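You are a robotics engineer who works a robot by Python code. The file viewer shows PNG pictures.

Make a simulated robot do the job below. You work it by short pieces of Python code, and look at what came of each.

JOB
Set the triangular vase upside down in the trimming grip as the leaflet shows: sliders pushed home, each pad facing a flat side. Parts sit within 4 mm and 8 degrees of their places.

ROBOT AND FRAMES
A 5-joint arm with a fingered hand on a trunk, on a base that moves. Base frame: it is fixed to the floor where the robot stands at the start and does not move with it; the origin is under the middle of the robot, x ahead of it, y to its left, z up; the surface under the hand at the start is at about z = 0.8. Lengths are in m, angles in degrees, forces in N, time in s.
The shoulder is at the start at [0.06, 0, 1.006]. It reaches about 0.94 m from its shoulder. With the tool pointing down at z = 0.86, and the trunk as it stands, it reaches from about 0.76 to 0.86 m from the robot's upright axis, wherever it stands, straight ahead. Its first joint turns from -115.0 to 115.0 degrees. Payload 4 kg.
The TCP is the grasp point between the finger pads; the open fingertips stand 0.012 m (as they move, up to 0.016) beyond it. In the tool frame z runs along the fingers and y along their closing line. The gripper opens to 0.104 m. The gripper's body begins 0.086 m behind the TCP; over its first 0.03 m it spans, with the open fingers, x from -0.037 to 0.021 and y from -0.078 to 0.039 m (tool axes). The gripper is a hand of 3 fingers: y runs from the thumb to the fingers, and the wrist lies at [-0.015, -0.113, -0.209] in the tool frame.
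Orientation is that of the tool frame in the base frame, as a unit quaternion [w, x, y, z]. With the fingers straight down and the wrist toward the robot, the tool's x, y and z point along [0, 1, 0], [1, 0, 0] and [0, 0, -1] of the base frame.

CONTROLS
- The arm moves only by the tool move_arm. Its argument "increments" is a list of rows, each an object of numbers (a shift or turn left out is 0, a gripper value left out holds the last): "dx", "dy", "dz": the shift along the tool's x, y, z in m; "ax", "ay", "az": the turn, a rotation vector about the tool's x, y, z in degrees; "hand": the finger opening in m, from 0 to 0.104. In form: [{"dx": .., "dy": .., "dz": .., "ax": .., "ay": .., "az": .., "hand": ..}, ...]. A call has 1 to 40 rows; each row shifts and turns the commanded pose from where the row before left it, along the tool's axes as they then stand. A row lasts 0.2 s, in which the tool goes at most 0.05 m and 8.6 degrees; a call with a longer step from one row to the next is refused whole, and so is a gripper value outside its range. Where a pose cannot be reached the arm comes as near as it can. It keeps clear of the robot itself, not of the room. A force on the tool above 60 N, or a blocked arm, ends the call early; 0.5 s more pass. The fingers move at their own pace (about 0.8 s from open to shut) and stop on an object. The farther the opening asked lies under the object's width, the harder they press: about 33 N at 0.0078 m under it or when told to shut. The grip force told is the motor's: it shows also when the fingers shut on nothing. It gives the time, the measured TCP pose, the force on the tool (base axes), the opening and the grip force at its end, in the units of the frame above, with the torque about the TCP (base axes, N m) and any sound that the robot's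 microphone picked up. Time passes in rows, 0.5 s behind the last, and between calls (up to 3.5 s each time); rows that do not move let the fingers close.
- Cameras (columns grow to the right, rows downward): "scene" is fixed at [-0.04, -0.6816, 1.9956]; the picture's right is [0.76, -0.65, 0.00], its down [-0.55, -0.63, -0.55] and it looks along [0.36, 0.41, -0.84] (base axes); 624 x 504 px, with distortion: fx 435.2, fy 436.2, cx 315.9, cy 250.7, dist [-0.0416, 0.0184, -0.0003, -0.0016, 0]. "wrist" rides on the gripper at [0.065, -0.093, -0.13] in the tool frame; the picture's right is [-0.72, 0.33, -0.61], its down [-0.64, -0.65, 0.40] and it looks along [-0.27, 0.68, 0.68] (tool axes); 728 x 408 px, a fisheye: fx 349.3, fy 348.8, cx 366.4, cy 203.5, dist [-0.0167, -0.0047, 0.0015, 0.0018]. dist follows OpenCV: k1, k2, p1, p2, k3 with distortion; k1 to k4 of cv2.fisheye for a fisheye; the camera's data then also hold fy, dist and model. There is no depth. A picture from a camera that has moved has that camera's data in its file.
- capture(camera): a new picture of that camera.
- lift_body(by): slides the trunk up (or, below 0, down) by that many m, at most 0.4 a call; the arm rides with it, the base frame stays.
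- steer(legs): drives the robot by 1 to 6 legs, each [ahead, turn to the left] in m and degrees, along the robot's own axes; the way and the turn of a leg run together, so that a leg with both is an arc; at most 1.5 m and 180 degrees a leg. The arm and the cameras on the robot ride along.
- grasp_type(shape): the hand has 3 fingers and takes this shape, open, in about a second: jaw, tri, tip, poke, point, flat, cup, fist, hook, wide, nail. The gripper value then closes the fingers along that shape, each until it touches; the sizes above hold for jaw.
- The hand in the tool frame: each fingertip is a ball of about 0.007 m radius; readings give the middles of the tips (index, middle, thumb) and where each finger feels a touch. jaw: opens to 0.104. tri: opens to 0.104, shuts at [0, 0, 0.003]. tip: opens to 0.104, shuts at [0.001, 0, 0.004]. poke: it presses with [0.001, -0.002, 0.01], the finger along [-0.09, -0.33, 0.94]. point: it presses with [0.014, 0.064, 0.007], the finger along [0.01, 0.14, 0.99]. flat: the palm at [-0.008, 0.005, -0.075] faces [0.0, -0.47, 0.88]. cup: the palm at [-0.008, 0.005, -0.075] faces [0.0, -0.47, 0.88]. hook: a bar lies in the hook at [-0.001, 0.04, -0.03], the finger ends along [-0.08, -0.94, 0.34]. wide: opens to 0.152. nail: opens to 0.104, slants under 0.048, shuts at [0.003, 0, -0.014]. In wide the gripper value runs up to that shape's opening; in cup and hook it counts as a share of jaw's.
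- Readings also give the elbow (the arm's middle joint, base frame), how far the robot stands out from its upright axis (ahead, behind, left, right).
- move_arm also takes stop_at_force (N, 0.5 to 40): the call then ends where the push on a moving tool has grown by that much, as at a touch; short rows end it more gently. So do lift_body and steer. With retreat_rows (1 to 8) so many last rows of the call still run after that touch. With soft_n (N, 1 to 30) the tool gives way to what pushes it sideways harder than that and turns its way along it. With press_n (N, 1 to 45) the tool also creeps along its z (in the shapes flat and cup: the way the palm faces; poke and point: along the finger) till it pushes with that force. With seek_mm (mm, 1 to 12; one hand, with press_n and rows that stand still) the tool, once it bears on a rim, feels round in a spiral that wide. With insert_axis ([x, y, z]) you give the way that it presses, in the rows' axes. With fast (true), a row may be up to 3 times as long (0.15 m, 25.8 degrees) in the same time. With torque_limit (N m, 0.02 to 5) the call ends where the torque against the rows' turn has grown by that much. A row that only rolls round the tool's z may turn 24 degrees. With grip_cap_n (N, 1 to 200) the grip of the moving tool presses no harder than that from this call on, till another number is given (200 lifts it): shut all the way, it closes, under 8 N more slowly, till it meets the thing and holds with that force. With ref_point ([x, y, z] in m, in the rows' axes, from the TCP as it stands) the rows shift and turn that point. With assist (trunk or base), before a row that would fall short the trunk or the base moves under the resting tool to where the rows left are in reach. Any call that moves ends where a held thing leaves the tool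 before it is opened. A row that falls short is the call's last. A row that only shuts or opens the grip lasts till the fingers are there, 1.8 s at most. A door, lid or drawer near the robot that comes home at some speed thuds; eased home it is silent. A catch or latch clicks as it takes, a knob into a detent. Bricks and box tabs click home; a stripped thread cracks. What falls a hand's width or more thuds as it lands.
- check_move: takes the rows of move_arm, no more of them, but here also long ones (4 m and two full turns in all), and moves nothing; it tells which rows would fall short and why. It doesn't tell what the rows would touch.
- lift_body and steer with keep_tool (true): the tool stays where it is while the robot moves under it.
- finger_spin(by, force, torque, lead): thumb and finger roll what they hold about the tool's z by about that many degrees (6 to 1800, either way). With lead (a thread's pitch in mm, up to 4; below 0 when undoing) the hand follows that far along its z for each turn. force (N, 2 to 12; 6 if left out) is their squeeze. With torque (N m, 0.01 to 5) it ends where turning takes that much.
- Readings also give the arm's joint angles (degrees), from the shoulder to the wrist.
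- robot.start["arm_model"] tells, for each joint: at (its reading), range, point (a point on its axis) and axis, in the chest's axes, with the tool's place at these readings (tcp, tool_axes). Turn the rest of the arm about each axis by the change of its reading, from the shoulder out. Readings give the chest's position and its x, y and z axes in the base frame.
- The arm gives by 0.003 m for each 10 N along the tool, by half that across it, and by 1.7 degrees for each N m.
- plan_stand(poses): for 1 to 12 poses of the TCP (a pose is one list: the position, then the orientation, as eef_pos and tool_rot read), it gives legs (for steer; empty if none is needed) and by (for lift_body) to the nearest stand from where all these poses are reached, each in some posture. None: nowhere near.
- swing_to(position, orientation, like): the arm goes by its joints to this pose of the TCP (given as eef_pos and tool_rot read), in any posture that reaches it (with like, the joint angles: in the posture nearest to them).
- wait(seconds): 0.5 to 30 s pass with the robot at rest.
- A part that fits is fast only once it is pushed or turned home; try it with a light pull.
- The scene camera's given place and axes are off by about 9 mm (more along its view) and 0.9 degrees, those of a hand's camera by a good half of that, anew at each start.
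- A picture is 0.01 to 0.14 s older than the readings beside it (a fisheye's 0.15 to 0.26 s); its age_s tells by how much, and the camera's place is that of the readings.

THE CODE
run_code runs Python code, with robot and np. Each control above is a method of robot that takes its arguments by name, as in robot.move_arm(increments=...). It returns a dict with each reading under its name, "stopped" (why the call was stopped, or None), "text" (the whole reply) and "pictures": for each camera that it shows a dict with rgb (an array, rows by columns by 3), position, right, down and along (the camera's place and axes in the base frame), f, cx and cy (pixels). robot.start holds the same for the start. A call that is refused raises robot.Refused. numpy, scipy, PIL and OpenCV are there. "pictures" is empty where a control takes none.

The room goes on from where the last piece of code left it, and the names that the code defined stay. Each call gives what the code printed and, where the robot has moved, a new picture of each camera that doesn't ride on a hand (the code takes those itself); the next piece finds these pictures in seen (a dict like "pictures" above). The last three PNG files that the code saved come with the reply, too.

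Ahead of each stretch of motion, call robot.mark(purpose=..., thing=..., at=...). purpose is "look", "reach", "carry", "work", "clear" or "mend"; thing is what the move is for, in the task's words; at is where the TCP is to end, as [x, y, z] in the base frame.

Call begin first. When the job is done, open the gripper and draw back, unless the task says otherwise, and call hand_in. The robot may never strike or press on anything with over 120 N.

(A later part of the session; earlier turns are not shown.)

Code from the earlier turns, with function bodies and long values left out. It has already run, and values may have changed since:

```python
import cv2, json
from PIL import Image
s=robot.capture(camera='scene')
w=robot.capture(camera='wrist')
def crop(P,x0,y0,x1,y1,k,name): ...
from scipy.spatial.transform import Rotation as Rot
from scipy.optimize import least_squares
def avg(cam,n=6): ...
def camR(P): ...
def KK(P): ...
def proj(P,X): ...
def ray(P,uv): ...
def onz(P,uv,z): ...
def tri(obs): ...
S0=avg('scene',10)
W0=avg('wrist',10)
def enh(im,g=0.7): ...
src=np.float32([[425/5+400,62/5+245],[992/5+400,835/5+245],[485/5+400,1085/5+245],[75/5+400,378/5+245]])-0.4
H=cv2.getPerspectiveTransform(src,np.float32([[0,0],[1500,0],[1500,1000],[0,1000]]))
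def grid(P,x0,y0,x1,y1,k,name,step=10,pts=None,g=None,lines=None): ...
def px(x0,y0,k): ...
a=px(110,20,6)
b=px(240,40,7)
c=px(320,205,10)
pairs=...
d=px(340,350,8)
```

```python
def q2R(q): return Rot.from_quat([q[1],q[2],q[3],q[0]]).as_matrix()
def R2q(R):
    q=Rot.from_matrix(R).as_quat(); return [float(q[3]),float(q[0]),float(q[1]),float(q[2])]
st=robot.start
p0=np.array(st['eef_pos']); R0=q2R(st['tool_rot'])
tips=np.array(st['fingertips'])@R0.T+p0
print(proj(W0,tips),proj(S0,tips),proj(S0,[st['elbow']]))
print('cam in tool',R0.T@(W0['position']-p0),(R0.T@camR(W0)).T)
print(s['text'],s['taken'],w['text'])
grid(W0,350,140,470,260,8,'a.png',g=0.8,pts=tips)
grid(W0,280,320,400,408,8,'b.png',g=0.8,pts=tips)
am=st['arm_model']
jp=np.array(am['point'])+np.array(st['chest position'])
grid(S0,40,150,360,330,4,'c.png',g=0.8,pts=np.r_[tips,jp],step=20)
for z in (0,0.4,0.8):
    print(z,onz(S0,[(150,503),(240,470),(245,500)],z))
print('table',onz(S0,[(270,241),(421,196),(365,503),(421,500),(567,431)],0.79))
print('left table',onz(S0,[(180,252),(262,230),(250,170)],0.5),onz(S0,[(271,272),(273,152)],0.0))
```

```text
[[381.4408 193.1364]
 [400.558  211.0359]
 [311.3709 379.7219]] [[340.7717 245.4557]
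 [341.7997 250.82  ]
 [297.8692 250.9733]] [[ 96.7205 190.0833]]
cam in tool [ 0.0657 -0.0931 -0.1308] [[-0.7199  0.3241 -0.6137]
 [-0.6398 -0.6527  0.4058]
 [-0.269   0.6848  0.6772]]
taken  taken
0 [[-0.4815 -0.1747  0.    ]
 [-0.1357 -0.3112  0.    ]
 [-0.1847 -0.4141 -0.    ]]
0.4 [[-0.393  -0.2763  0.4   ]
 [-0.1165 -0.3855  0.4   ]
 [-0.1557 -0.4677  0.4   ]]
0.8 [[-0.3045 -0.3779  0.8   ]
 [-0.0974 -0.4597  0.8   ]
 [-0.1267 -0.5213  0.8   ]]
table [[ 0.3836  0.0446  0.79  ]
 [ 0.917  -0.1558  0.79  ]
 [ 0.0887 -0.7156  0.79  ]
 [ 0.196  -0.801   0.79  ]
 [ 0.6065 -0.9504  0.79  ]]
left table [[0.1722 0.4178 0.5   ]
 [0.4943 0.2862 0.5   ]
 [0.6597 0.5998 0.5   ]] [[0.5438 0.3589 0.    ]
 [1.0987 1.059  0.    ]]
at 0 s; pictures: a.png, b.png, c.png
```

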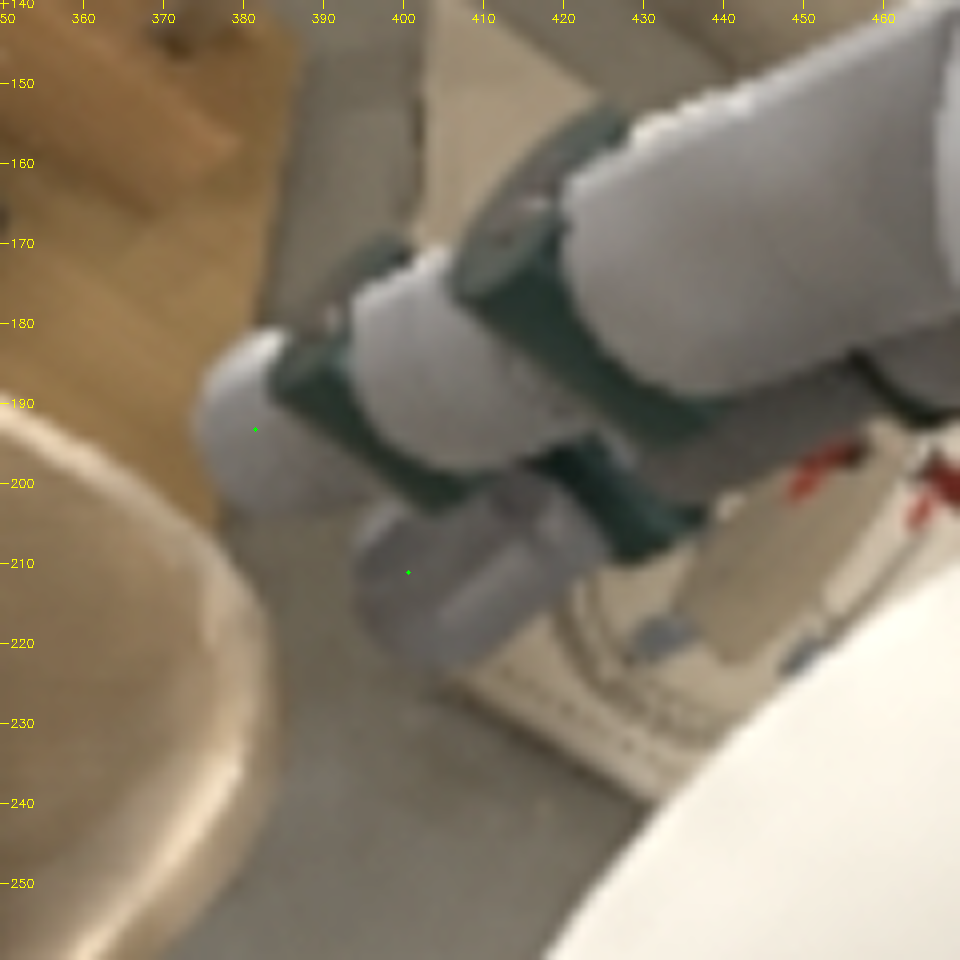

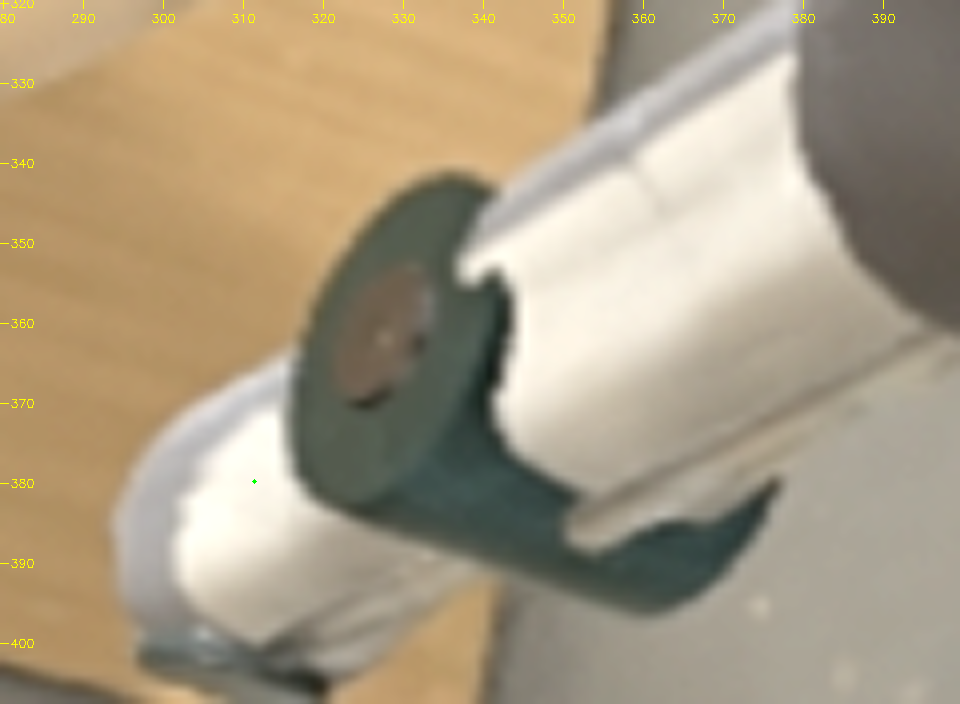

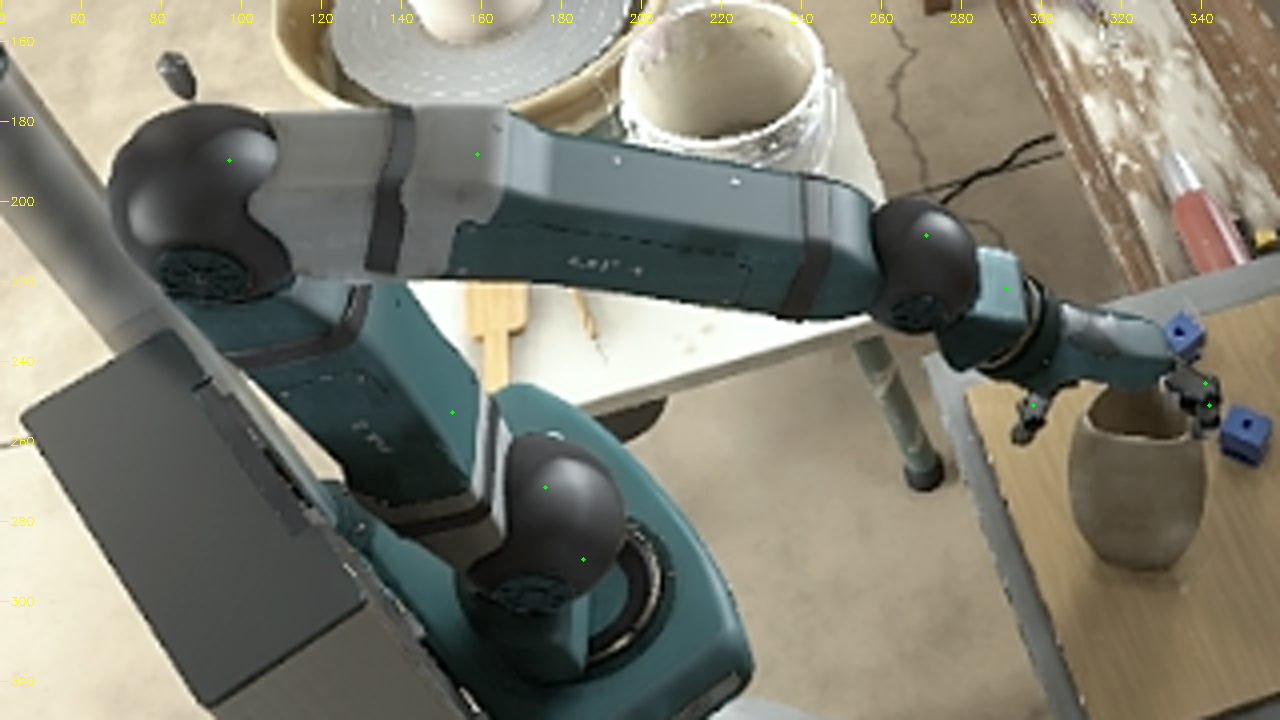

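```python
def corr(P,x):
    Q=dict(P); R=camR(P); Q['position']=P['position']+R@x[:3]; R=R@Rot.from_rotvec(x[3:6]).as_matrix()
    Q['right'],Q['down'],Q['along']=R[:,0],R[:,1],R[:,2]; return Q
e=px(0,0,1); f_=px(420,300,8); g_=px(290,230,14); h_=px(40,150,4)
# obs: name -> list of (view, uv, sigma)
views={'S0':S0,'W0':W0}
obs={k:[('W0',v[0],1.),('S0',v[1],.5)] for k,v in pairs.items() if k!='board_nl'}
obs['slot3_end']=[('W0',f_(717,345),1.),('S0',d(630,592),.5)]
obs['slot2_end']=[('W0',f_(555,665),1.5),('S0',d(316,505),.5)]
obs['speck2']=[('W0',(375,395.5),1.),('S0',g_(645,943),.5)]
known=[('S0',tips[2],g_(72,403),.7),('S0',tips[1],g_(685,385),.7),('S0',jp[5],h_(925,265),1.),('S0',jp[3],h_(210,200),1.5),('S0',jp[1],h_(542,520),1.5),
('W0',tips[0],(384.5,193.5),2.),('W0',tips[1],(403.8,212.8),2.),('W0',tips[2],(311,385),3.)]
def BA(obs,known,extra=None,verbose=True):
    names=list(obs); X0=[tri([(views[v],uv) for v,uv,s in obs[n]])[0] for n in names]
    wv=[v for v in views if v[0]=='W']
    def un(x):
        V={v:corr(views[v],x[:6]) for v in views if v[0]=='S'}
        for i,v in enumerate(wv): V[v]=corr(views[v],x[6:12]+x[12+6*i:18+6*i])
        return V,dict(zip(names,x[12+6*len(wv):].reshape(-1,3)))
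    def res(x):
        V,X=un(x); r=[x[:3]/[.006,.006,.012],x[3:6]/np.radians(.7),x[6:9]/.004,x[9:12]/np.radians(.45)]
        r.append((x[12:12+6*len(wv)].reshape(-1,6)/np.array([.0005]*3+[np.radians(.1)]*3)).ravel())
        for n in names:
            for v,uv,s in obs[n]: r.append((proj(V[v],X[n])[0]-uv)/s)
        for v,Xk,uv,s in known: r.append((proj(V[v],Xk)[0]-uv)/s)
        if extra: r.append(np.array(extra(X)))
        return np.concatenate(r)
    x0=np.r_[np.zeros(12+6*len(wv)),np.ravel(X0)]
    sol=least_squares(res,x0,x_scale=.001,loss='soft_l1',f_scale=2); V,X=un(sol.x)
    if verbose:
        C=np.linalg.inv(sol.jac.T@sol.jac); sd=np.sqrt(np.diag(C))
        print('scene',sol.x[:3]*1e3,np.degrees(sol.x[3:6]),'wrist',sol.x[6:9]*1e3,np.degrees(sol.x[9:12]),'sd',sd[6:9]*1e3,np.degrees(sd[9:12]))
        for n in names: print(n,X[n],[(v,np.round(proj(V[v],X[n])[0]-uv,1).tolist()) for v,uv,s in obs[n]])
        for v,Xk,uv,s in known: print(v,np.round(proj(V[v],Xk)[0]-uv,1))
    return sol.x[:6],sol.x[6:12],V,X
def ex(X):
    return [(X['A_hole'][2]-X['B_hole'][2])/3e-4,(X['C_hole'][2]-X['B_hole'][2])/3e-4,(X['board_fl'][2]-X['speck'][2])/1e-3,(X['board_fr'][2]-X['speck'][2])/1e-3,(X['speck2'][2]-X['speck'][2])/5e-4,(X['slot2_end'][2]-X['slot3_end'][2])/5e-4,
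      (X['rod1top'][2]-X['rod3top'][2])/5e-4]
xs,xw,V,X=BA(obs,known,ex)
```

```text
scene [ 3.2223 -2.0208 -1.7236] [0.7948 0.1335 0.5156] wrist [-3.1957  2.4742  6.1339] [0.8924 0.7126 0.413 ] sd [1.5992 1.6184 2.066 ] [0.3814 0.4293 0.3084]
A_hole [ 0.5606 -0.0908  0.8571] [('W0', [-0.3, 0.2]), ('S0', [0.2, -0.0])]
B_hole [ 0.5402 -0.1898  0.8571] [('W0', [0.3, 0.3]), ('S0', [-0.0, -0.4])]
C_hole [ 0.7508 -0.2006  0.8571] [('W0', [-0.1, 0.3]), ('S0', [0.1, -0.1])]
board_fl [ 0.8034 -0.154   0.8236] [('W0', [-0.3, 0.1]), ('S0', [0.1, 0.1])]
rod1top [ 0.6732 -0.3125  0.9603] [('W0', [0.1, -0.5]), ('S0', [-0.1, 0.2])]
rod2top [ 0.659  -0.3533  0.9597] [('W0', [-0.0, -0.4]), ('S0', [-0.1, 0.2])]
rod3top [ 0.6416 -0.3954  0.9603] [('W0', [-0.1, -0.1]), ('S0', [-0.0, 0.1])]
rod1bot [ 0.6748 -0.3126  0.8496] [('W0', [-0.0, -0.1]), ('S0', [-0.0, 0.1])]
rod2bot [ 0.6584 -0.3548  0.849 ] [('W0', [0.0, 0.3]), ('S0', [0.1, -0.1])]
rod3bot [ 0.6413 -0.3958  0.8495] [('W0', [-0.0, 0.3]), ('S0', [0.1, -0.2])]
speck [ 0.6789 -0.2479  0.8235] [('W0', [0.6, 0.3]), ('S0', [-0.1, -0.4])]
board_fr [ 0.6812 -0.4642  0.8226] [('W0', [2.0, -0.6]), ('S0', [-0.4, -0.2])]
slot3_end [ 0.3247 -0.6665  0.83  ] [('W0', [-0.5, 0.6]), ('S0', [0.2, -0.0])]
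slot2_end [ 0.2689 -0.5798  0.8299] [('W0', [0.8, 1.5]), ('S0', [0.2, -0.2])]
speck2 [ 0.3162 -0.3555  0.8237] [('W0', [-0.8, -9.2]), ('S0', [-1.4, 44.3])]
S0 [ 1.  -0.4]
S0 [1.1 0.4]
S0 [-2.3 -0.1]
S0 [ 2.2 -0.9]
S0 [-1.3 -0.1]
W0 [-1.7  0.5]
W0 [-1.4 -0.4]
W0 [3. 3.]
at 0 s; pictures: none, as the robot has not moved
```

```python
grid(W0,0,0,260,320,4,'a.png',g=0.8,step=20)
grid(W0,390,50,600,250,6,'b.png',g=0.8)
grid(S0,260,180,520,345,5,'c.png',g=0.8,step=20)
```

```text
at 0 s; pictures: a.png, b.png, c.png
```

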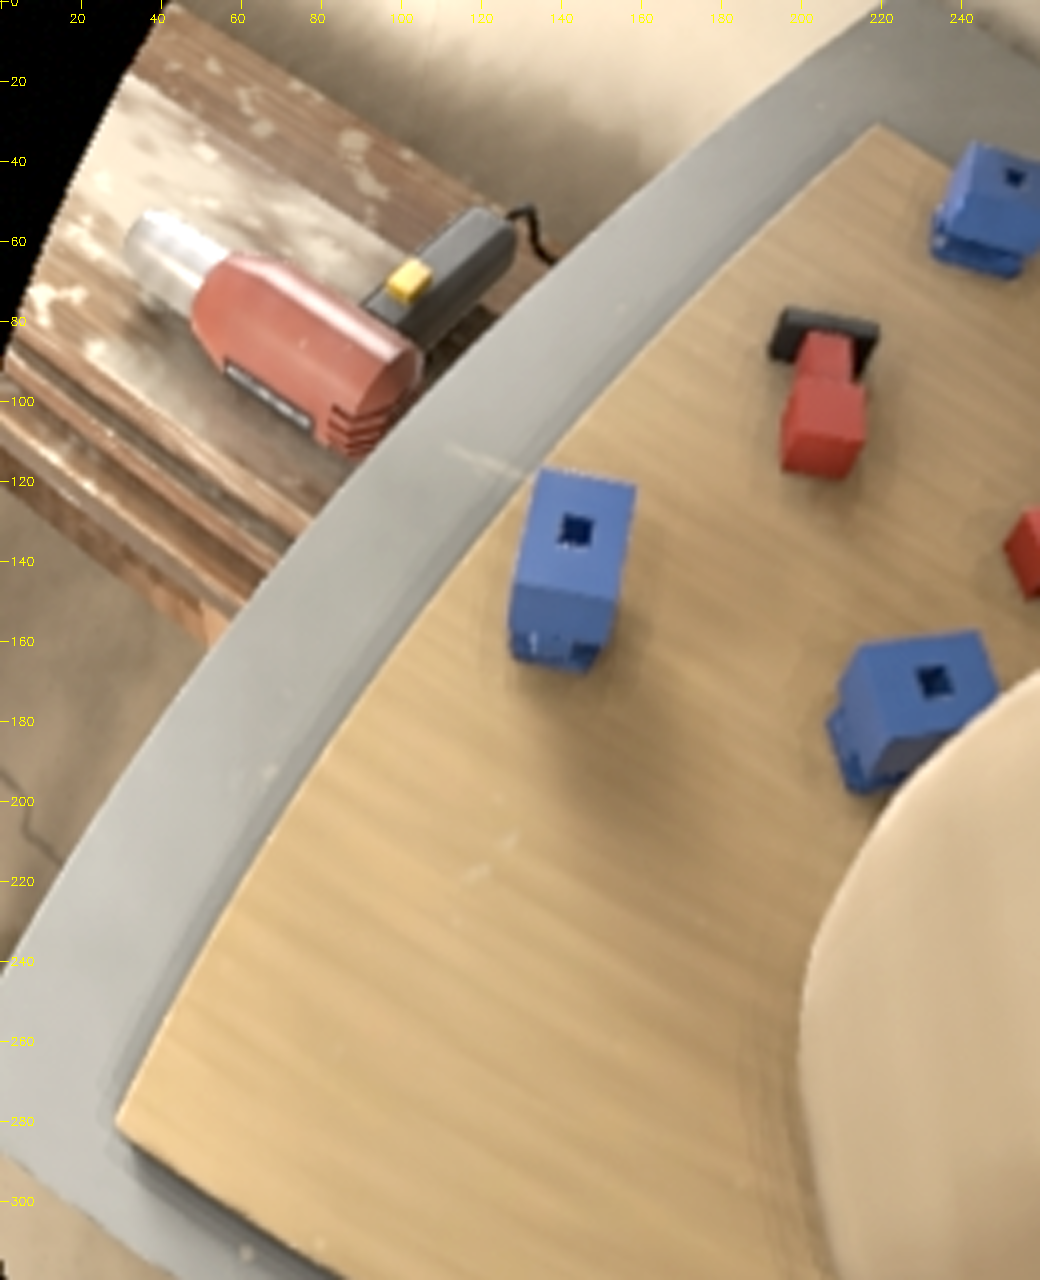

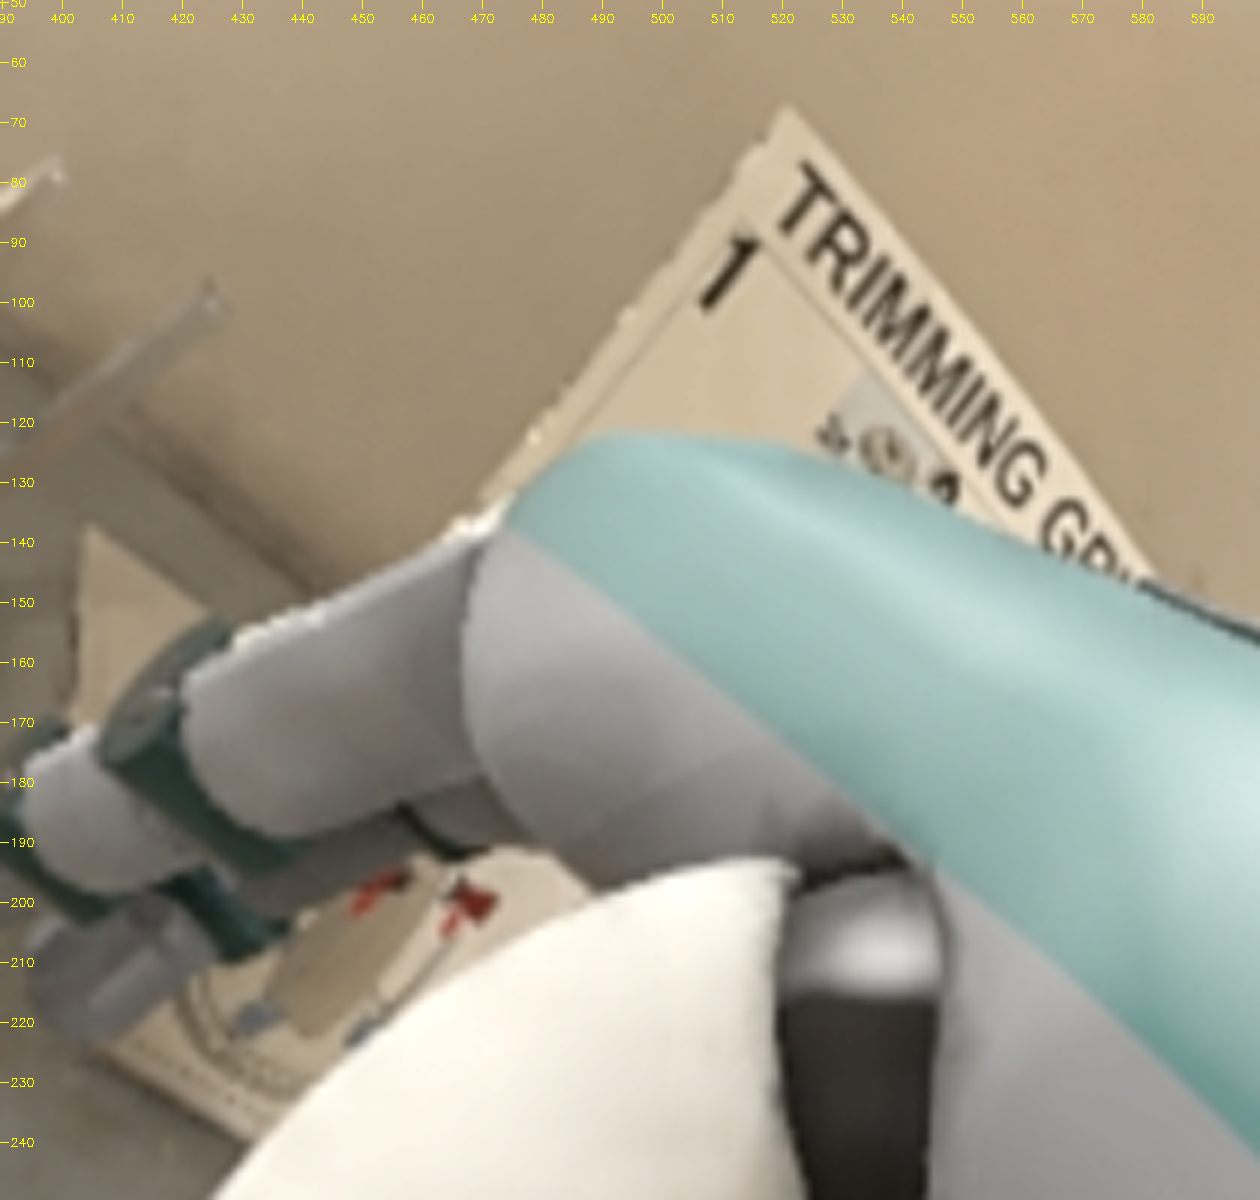

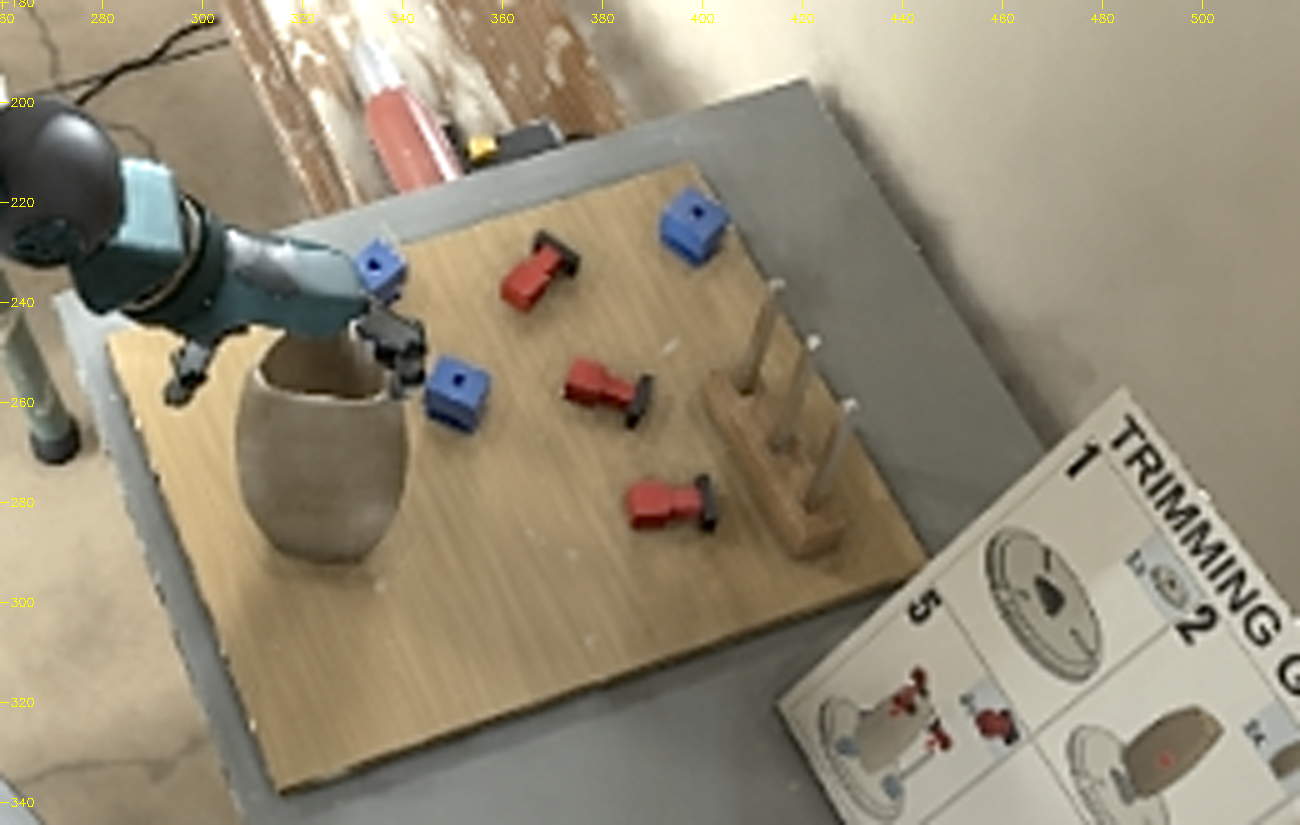

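```python
obs.pop('speck2')
a1=px(0,0,4); b1=px(390,50,6); c1=px(260,180,5)
obs['yellow']=[('W0',a1(408,280),1.),('S0',c1(482,148),.5)]
obs['leafTL']=[('W0',b1(788,103),1.),('S0',c1(1125,387),.5)]
obs['one']=[('W0',b1(727,272),1.),('S0',c1(1082,460),.5)]
obs['board_nl']=[('W0',a1(115,1122),1.),('S0',c1(105,338),.5)]
obs['board_fr']=[('W0',b(1035,738),2.),('S0',c1(932,563),1.)]
def ex(X):
    return [(X['A_hole'][2]-X['B_hole'][2])/3e-4,(X['C_hole'][2]-X['B_hole'][2])/3e-4,(X['board_fl'][2]-X['speck'][2])/1e-3,(X['board_fr'][2]-X['speck'][2])/1e-3,(X['board_nl'][2]-X['speck'][2])/1e-3,(X['slot2_end'][2]-X['slot3_end'][2])/5e-4,
      (X['rod1top'][2]-X['rod3top'][2])/5e-4]
xs,xw,V,X=BA(obs,known,ex)
```

```text
scene [ 2.8853 -3.0021 -1.655 ] [0.7203 0.1901 0.7458] wrist [-1.4905  0.2208  3.7684] [ 0.2742  0.1013 -0.0305] sd [1.2906 1.4209 1.7185] [0.3144 0.3048 0.276 ]
A_hole [ 0.5647 -0.0872  0.8474] [('W0', [0.0, -0.1]), ('S0', [-0.1, 0.1])]
B_hole [ 0.5435 -0.189   0.8474] [('W0', [-0.1, -0.1]), ('S0', [0.0, 0.1])]
C_hole [ 0.7566 -0.199   0.8474] [('W0', [0.1, 0.1]), ('S0', [-0.0, -0.1])]
board_fl [ 0.8119 -0.151   0.8108] [('W0', [-0.2, 0.1]), ('S0', [0.1, 0.0])]
rod1top [ 0.6764 -0.3125  0.9546] [('W0', [0.1, -0.5]), ('S0', [-0.1, 0.2])]
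rod2top [ 0.6618 -0.3537  0.954 ] [('W0', [-0.0, -0.4]), ('S0', [-0.1, 0.2])]
rod3top [ 0.6441 -0.396   0.9546] [('W0', [-0.2, -0.1]), ('S0', [0.0, 0.1])]
rod1bot [ 0.6783 -0.3125  0.8411] [('W0', [-0.0, -0.5]), ('S0', [-0.1, 0.3])]
rod2bot [ 0.6612 -0.3551  0.8411] [('W0', [-0.0, -0.2]), ('S0', [-0.0, 0.1])]
rod3bot [ 0.6435 -0.3963  0.842 ] [('W0', [0.0, -0.2]), ('S0', [-0.0, 0.1])]
speck [ 0.6852 -0.2472  0.8107] [('W0', [-0.2, 0.1]), ('S0', [0.1, 0.0])]
board_fr [ 0.6857 -0.4662  0.8107] [('W0', [0.4, -0.9]), ('S0', [-0.2, 0.2])]
slot3_end [ 0.323  -0.6669  0.8283] [('W0', [-0.2, 0.2]), ('S0', [0.1, -0.0])]
slot2_end [ 0.2674 -0.5801  0.8283] [('W0', [0.4, 0.7]), ('S0', [0.1, -0.1])]
yellow [0.7956 0.029  0.6754] [('W0', [0.2, 0.4]), ('S0', [-0.0, -0.2])]
leafTL [ 0.6885 -0.5134  1.0641] [('W0', [-0.0, 0.7]), ('S0', [0.1, -0.3])]
one [ 0.6618 -0.5195  1.0273] [('W0', [-0.0, 0.1]), ('S0', [0.0, -0.0])]
board_nl [0.4107 0.0079 0.8106] [('W0', [0.5, 0.1]), ('S0', [-0.2, -0.4])]
S0 [ 0.7 -0.5]
S0 [0.8 0.1]
S0 [-2.8 -0. ]
S0 [ 1.6 -0.1]
S0 [-1.5  0.3]
W0 [-0.9  0.8]
W0 [-0.8 -0.2]
W0 [2.  0.5]
at 0 s; pictures: none, as the robot has not moved
```

```python
def ortho(P,cx,cy,z,half,n=800,name=None,g=0.8,step=0.02,lines=None,ret=False):
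    # picture: up = +x, left = +y
    t=(np.arange(n)+.5)/n*2*half-half
    XX,YY=np.meshgrid(cx-t,cy-t,indexing='ij')
    uv=proj(P,np.c_[XX.ravel(),YY.ravel(),np.full(n*n,z)]).astype(np.float32).reshape(n,n,2)
    im=cv2.remap(P['rgb'],uv[...,0],uv[...,1],cv2.INTER_CUBIC)
    if ret: return im
    im=np.ascontiguousarray(enh(im,g))
    T=lambda x,y:((cy+half-y)/(2*half)*n-.5,(cx+half-x)/(2*half)*n-.5)
    for x in np.arange(np.ceil((cx-half)/step)*step,cx+half,step):
        v=int(round(T(x,0)[1])); cv2.line(im,(0,v),(8,v),(255,255,0),1); cv2.putText(im,'%.3f'%x,(10,v+4),0,.4,(255,255,0),1)
    for y in np.arange(np.ceil((cy-half)/step)*step,cy+half,step):
        u=int(round(T(0,y)[0])); cv2.line(im,(u,0),(u,8),(255,255,0),1); cv2.putText(im,'%.3f'%y,(u-20,22),0,.4,(255,255,0),1)
    if lines is not None:
        for L in lines:
            p=np.array([T(q[0],q[1]) for q in L]); cv2.polylines(im,[np.round(p*16).astype(np.int32)],False,(0,255,0),1,cv2.LINE_AA,4)
    if name: Image.fromarray(im).save(name)
    return im
def side(ims,name): Image.fromarray(np.concatenate(ims,1)).save(name)
side([ortho(V['W0'],0.41,-0.19,0.96,0.08),ortho(V['S0'],0.41,-0.19,0.96,0.08)],'a.png')
side([ortho(V['W0'],0.32,-0.61,0.828,0.16),ortho(V['S0'],0.32,-0.61,0.828,0.16)],'b.png')
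ortho(V['S0'],0.45,-0.4,0.80,0.7,1200,'c.png',step=.1);
```

```text
at 0 s; pictures: a.png, b.png, c.png
```

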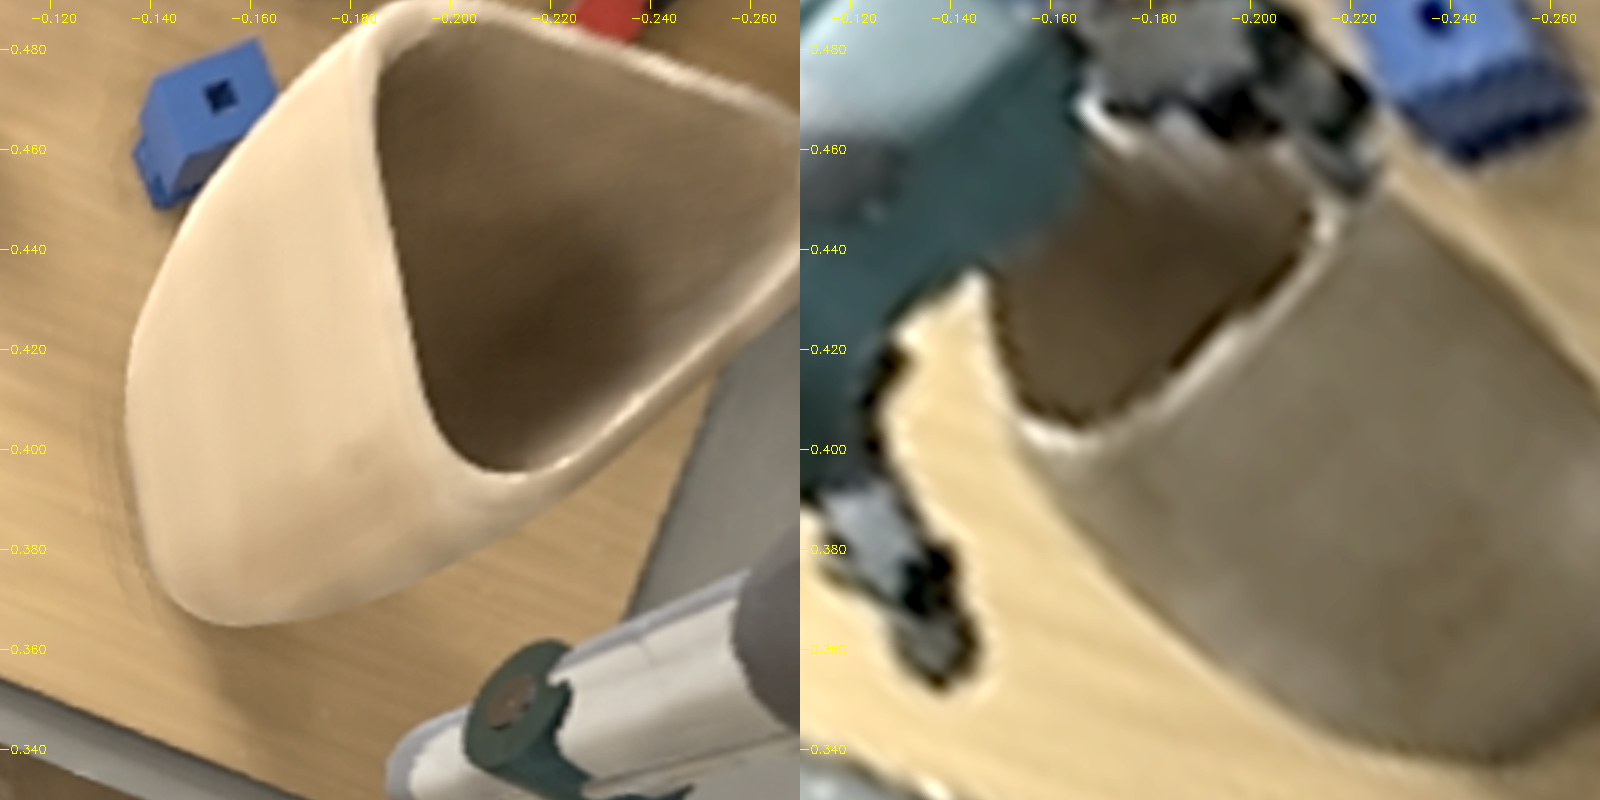

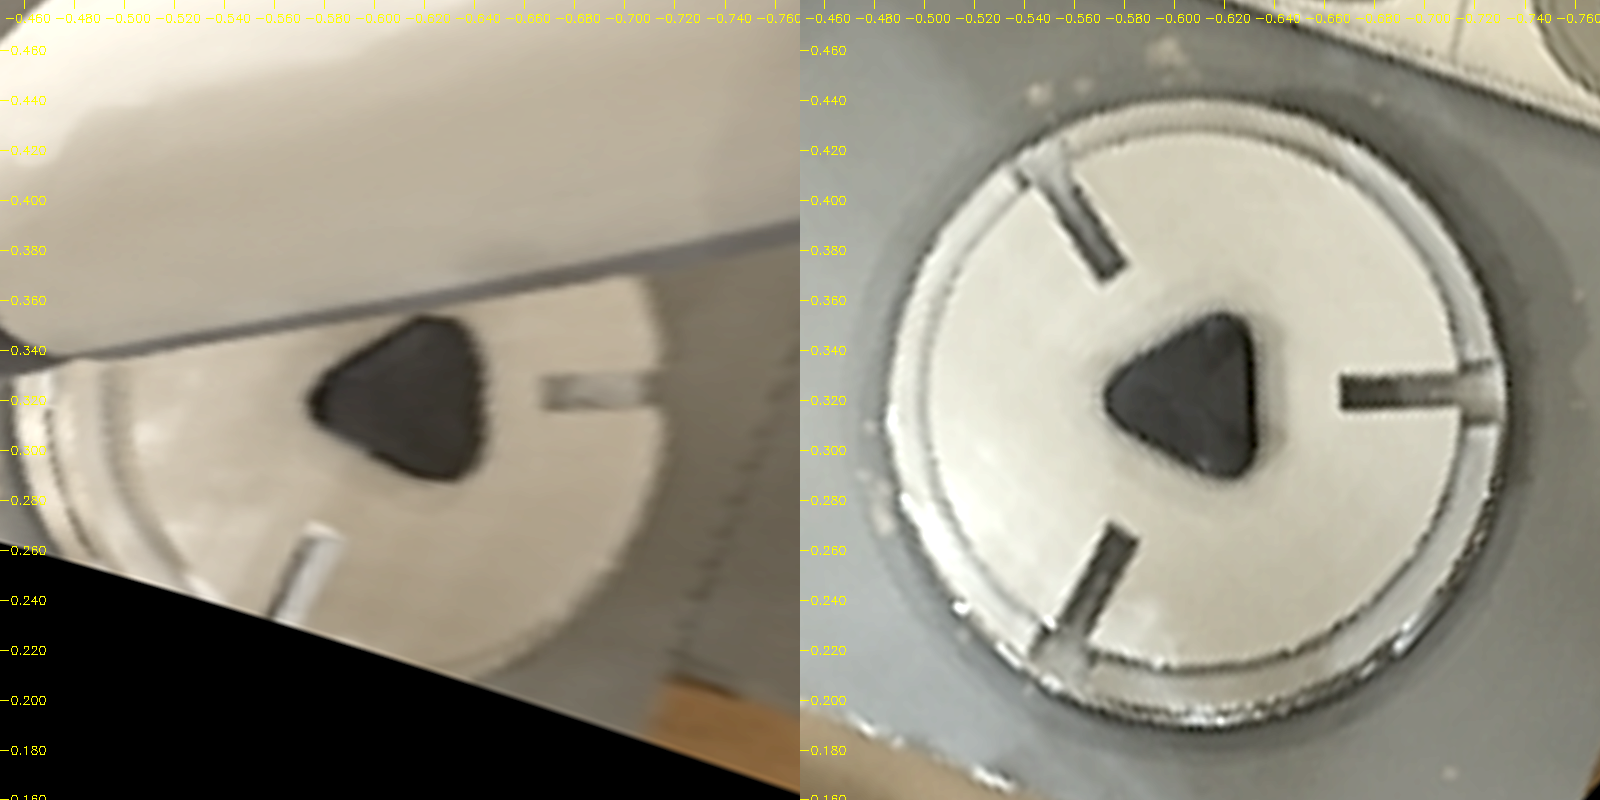

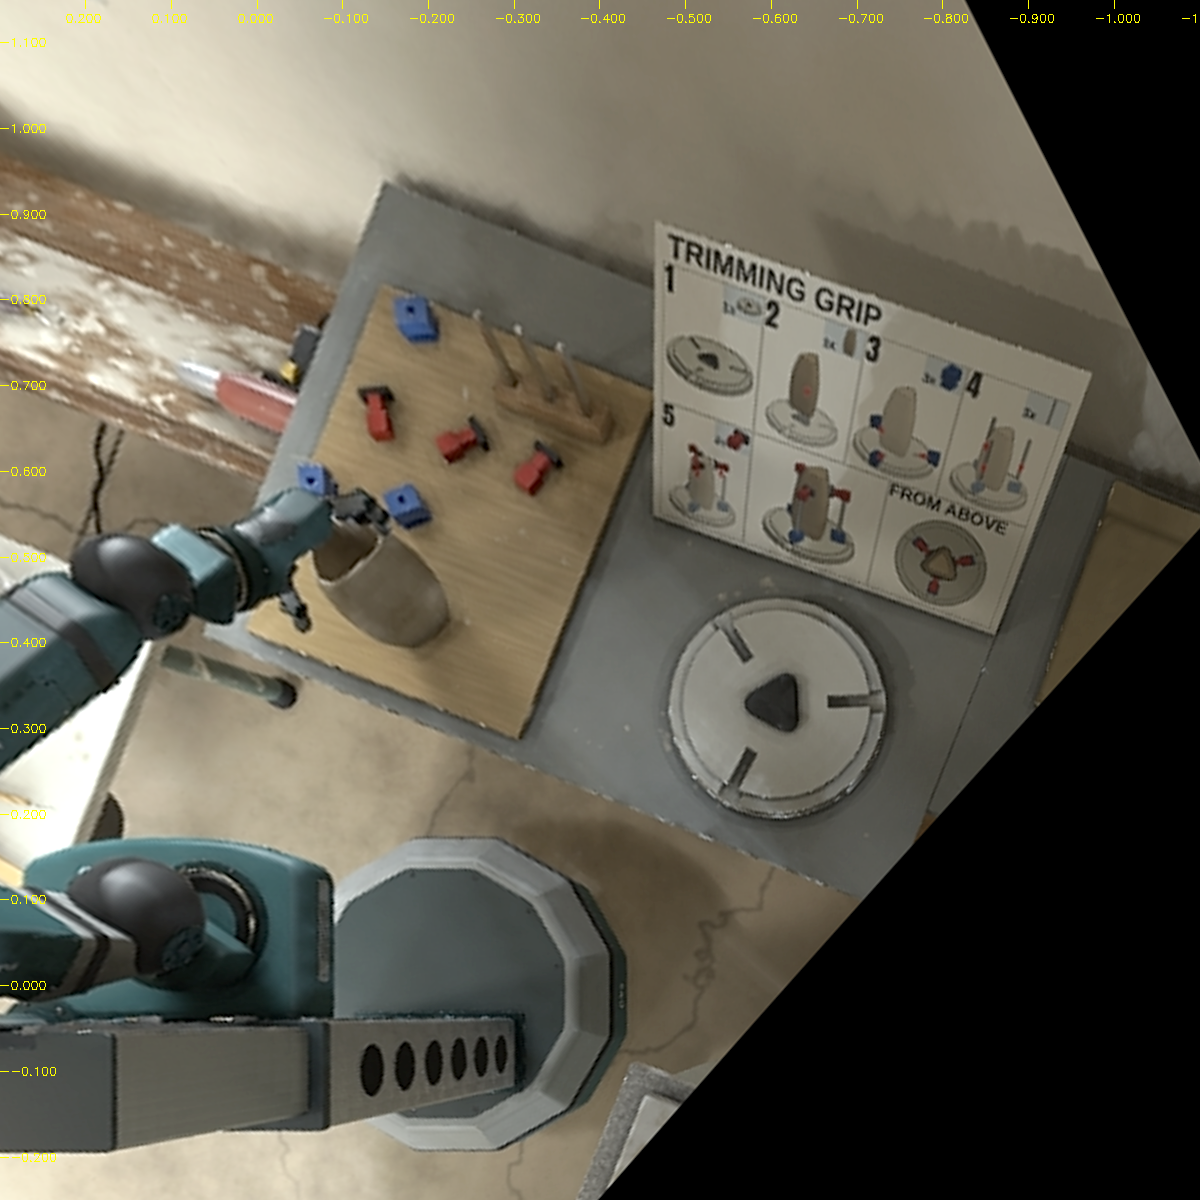

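```python
side([ortho(V['W0'],0.42,-0.20,0.99,0.07),ortho(V['S0'],0.42,-0.20,0.99,0.07)],'a.png')
side([ortho(V['W0'],0.42,-0.20,1.0,0.07),ortho(V['S0'],0.42,-0.20,1.0,0.07)],'b.png')
grid(S0,120,440,280,504,7,'c.png',g=0.8)
```

```text
at 0 s; pictures: a.png, b.png, c.png
```

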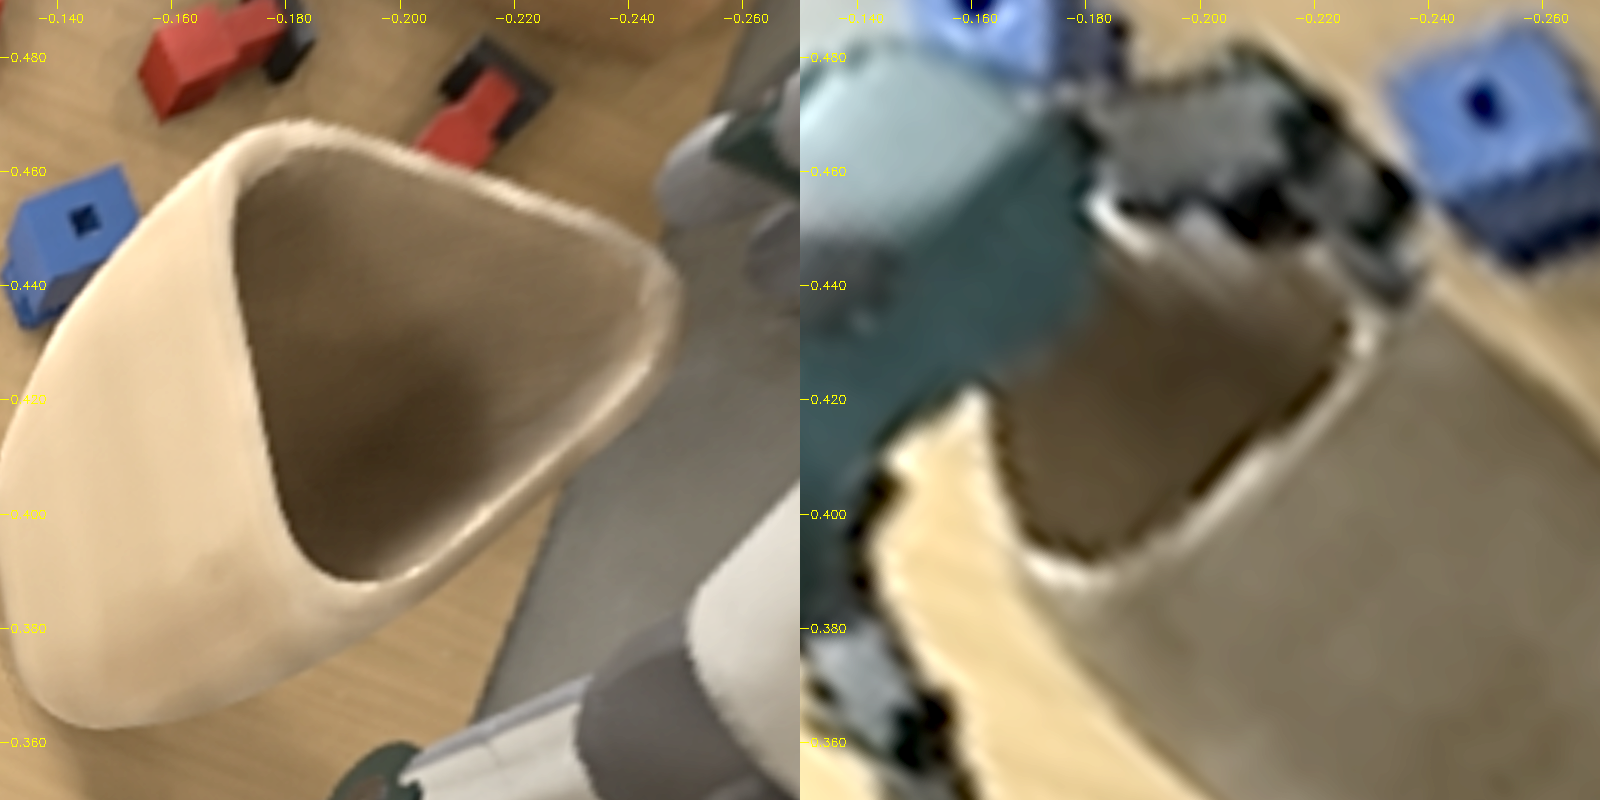

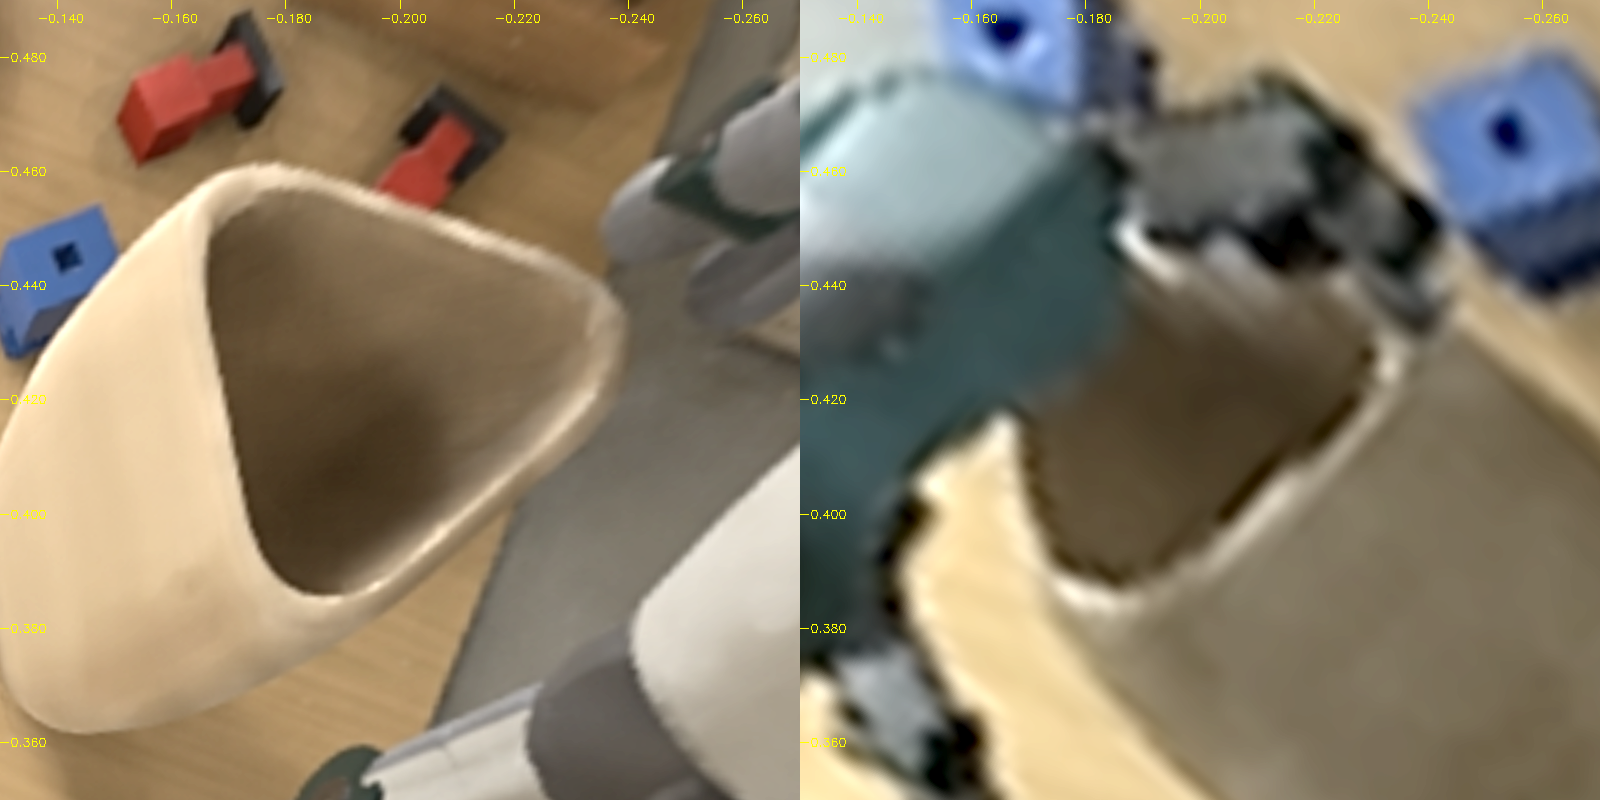

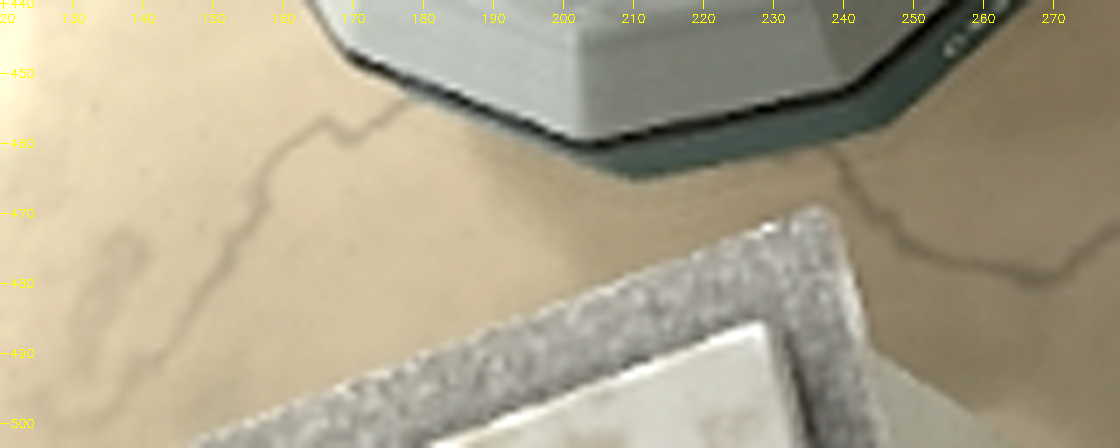

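```python
side([ortho(V['W0'],*X[k][:2],0.8474,0.035,500,step=.01) for k in('A_hole','B_hole','C_hole')],'a.png')
side([ortho(V['W0'],0.63,-0.235,0.832,0.13,800),ortho(V['S0'],0.63,-0.235,0.832,0.13,800)],'b.png')
side([ortho(V['S0'],*X[k][:2],0.8474,0.035,500,step=.01) for k in('A_hole','B_hole','C_hole')],'c.png')
```

```text
at 0 s; pictures: a.png, b.png, c.png
```

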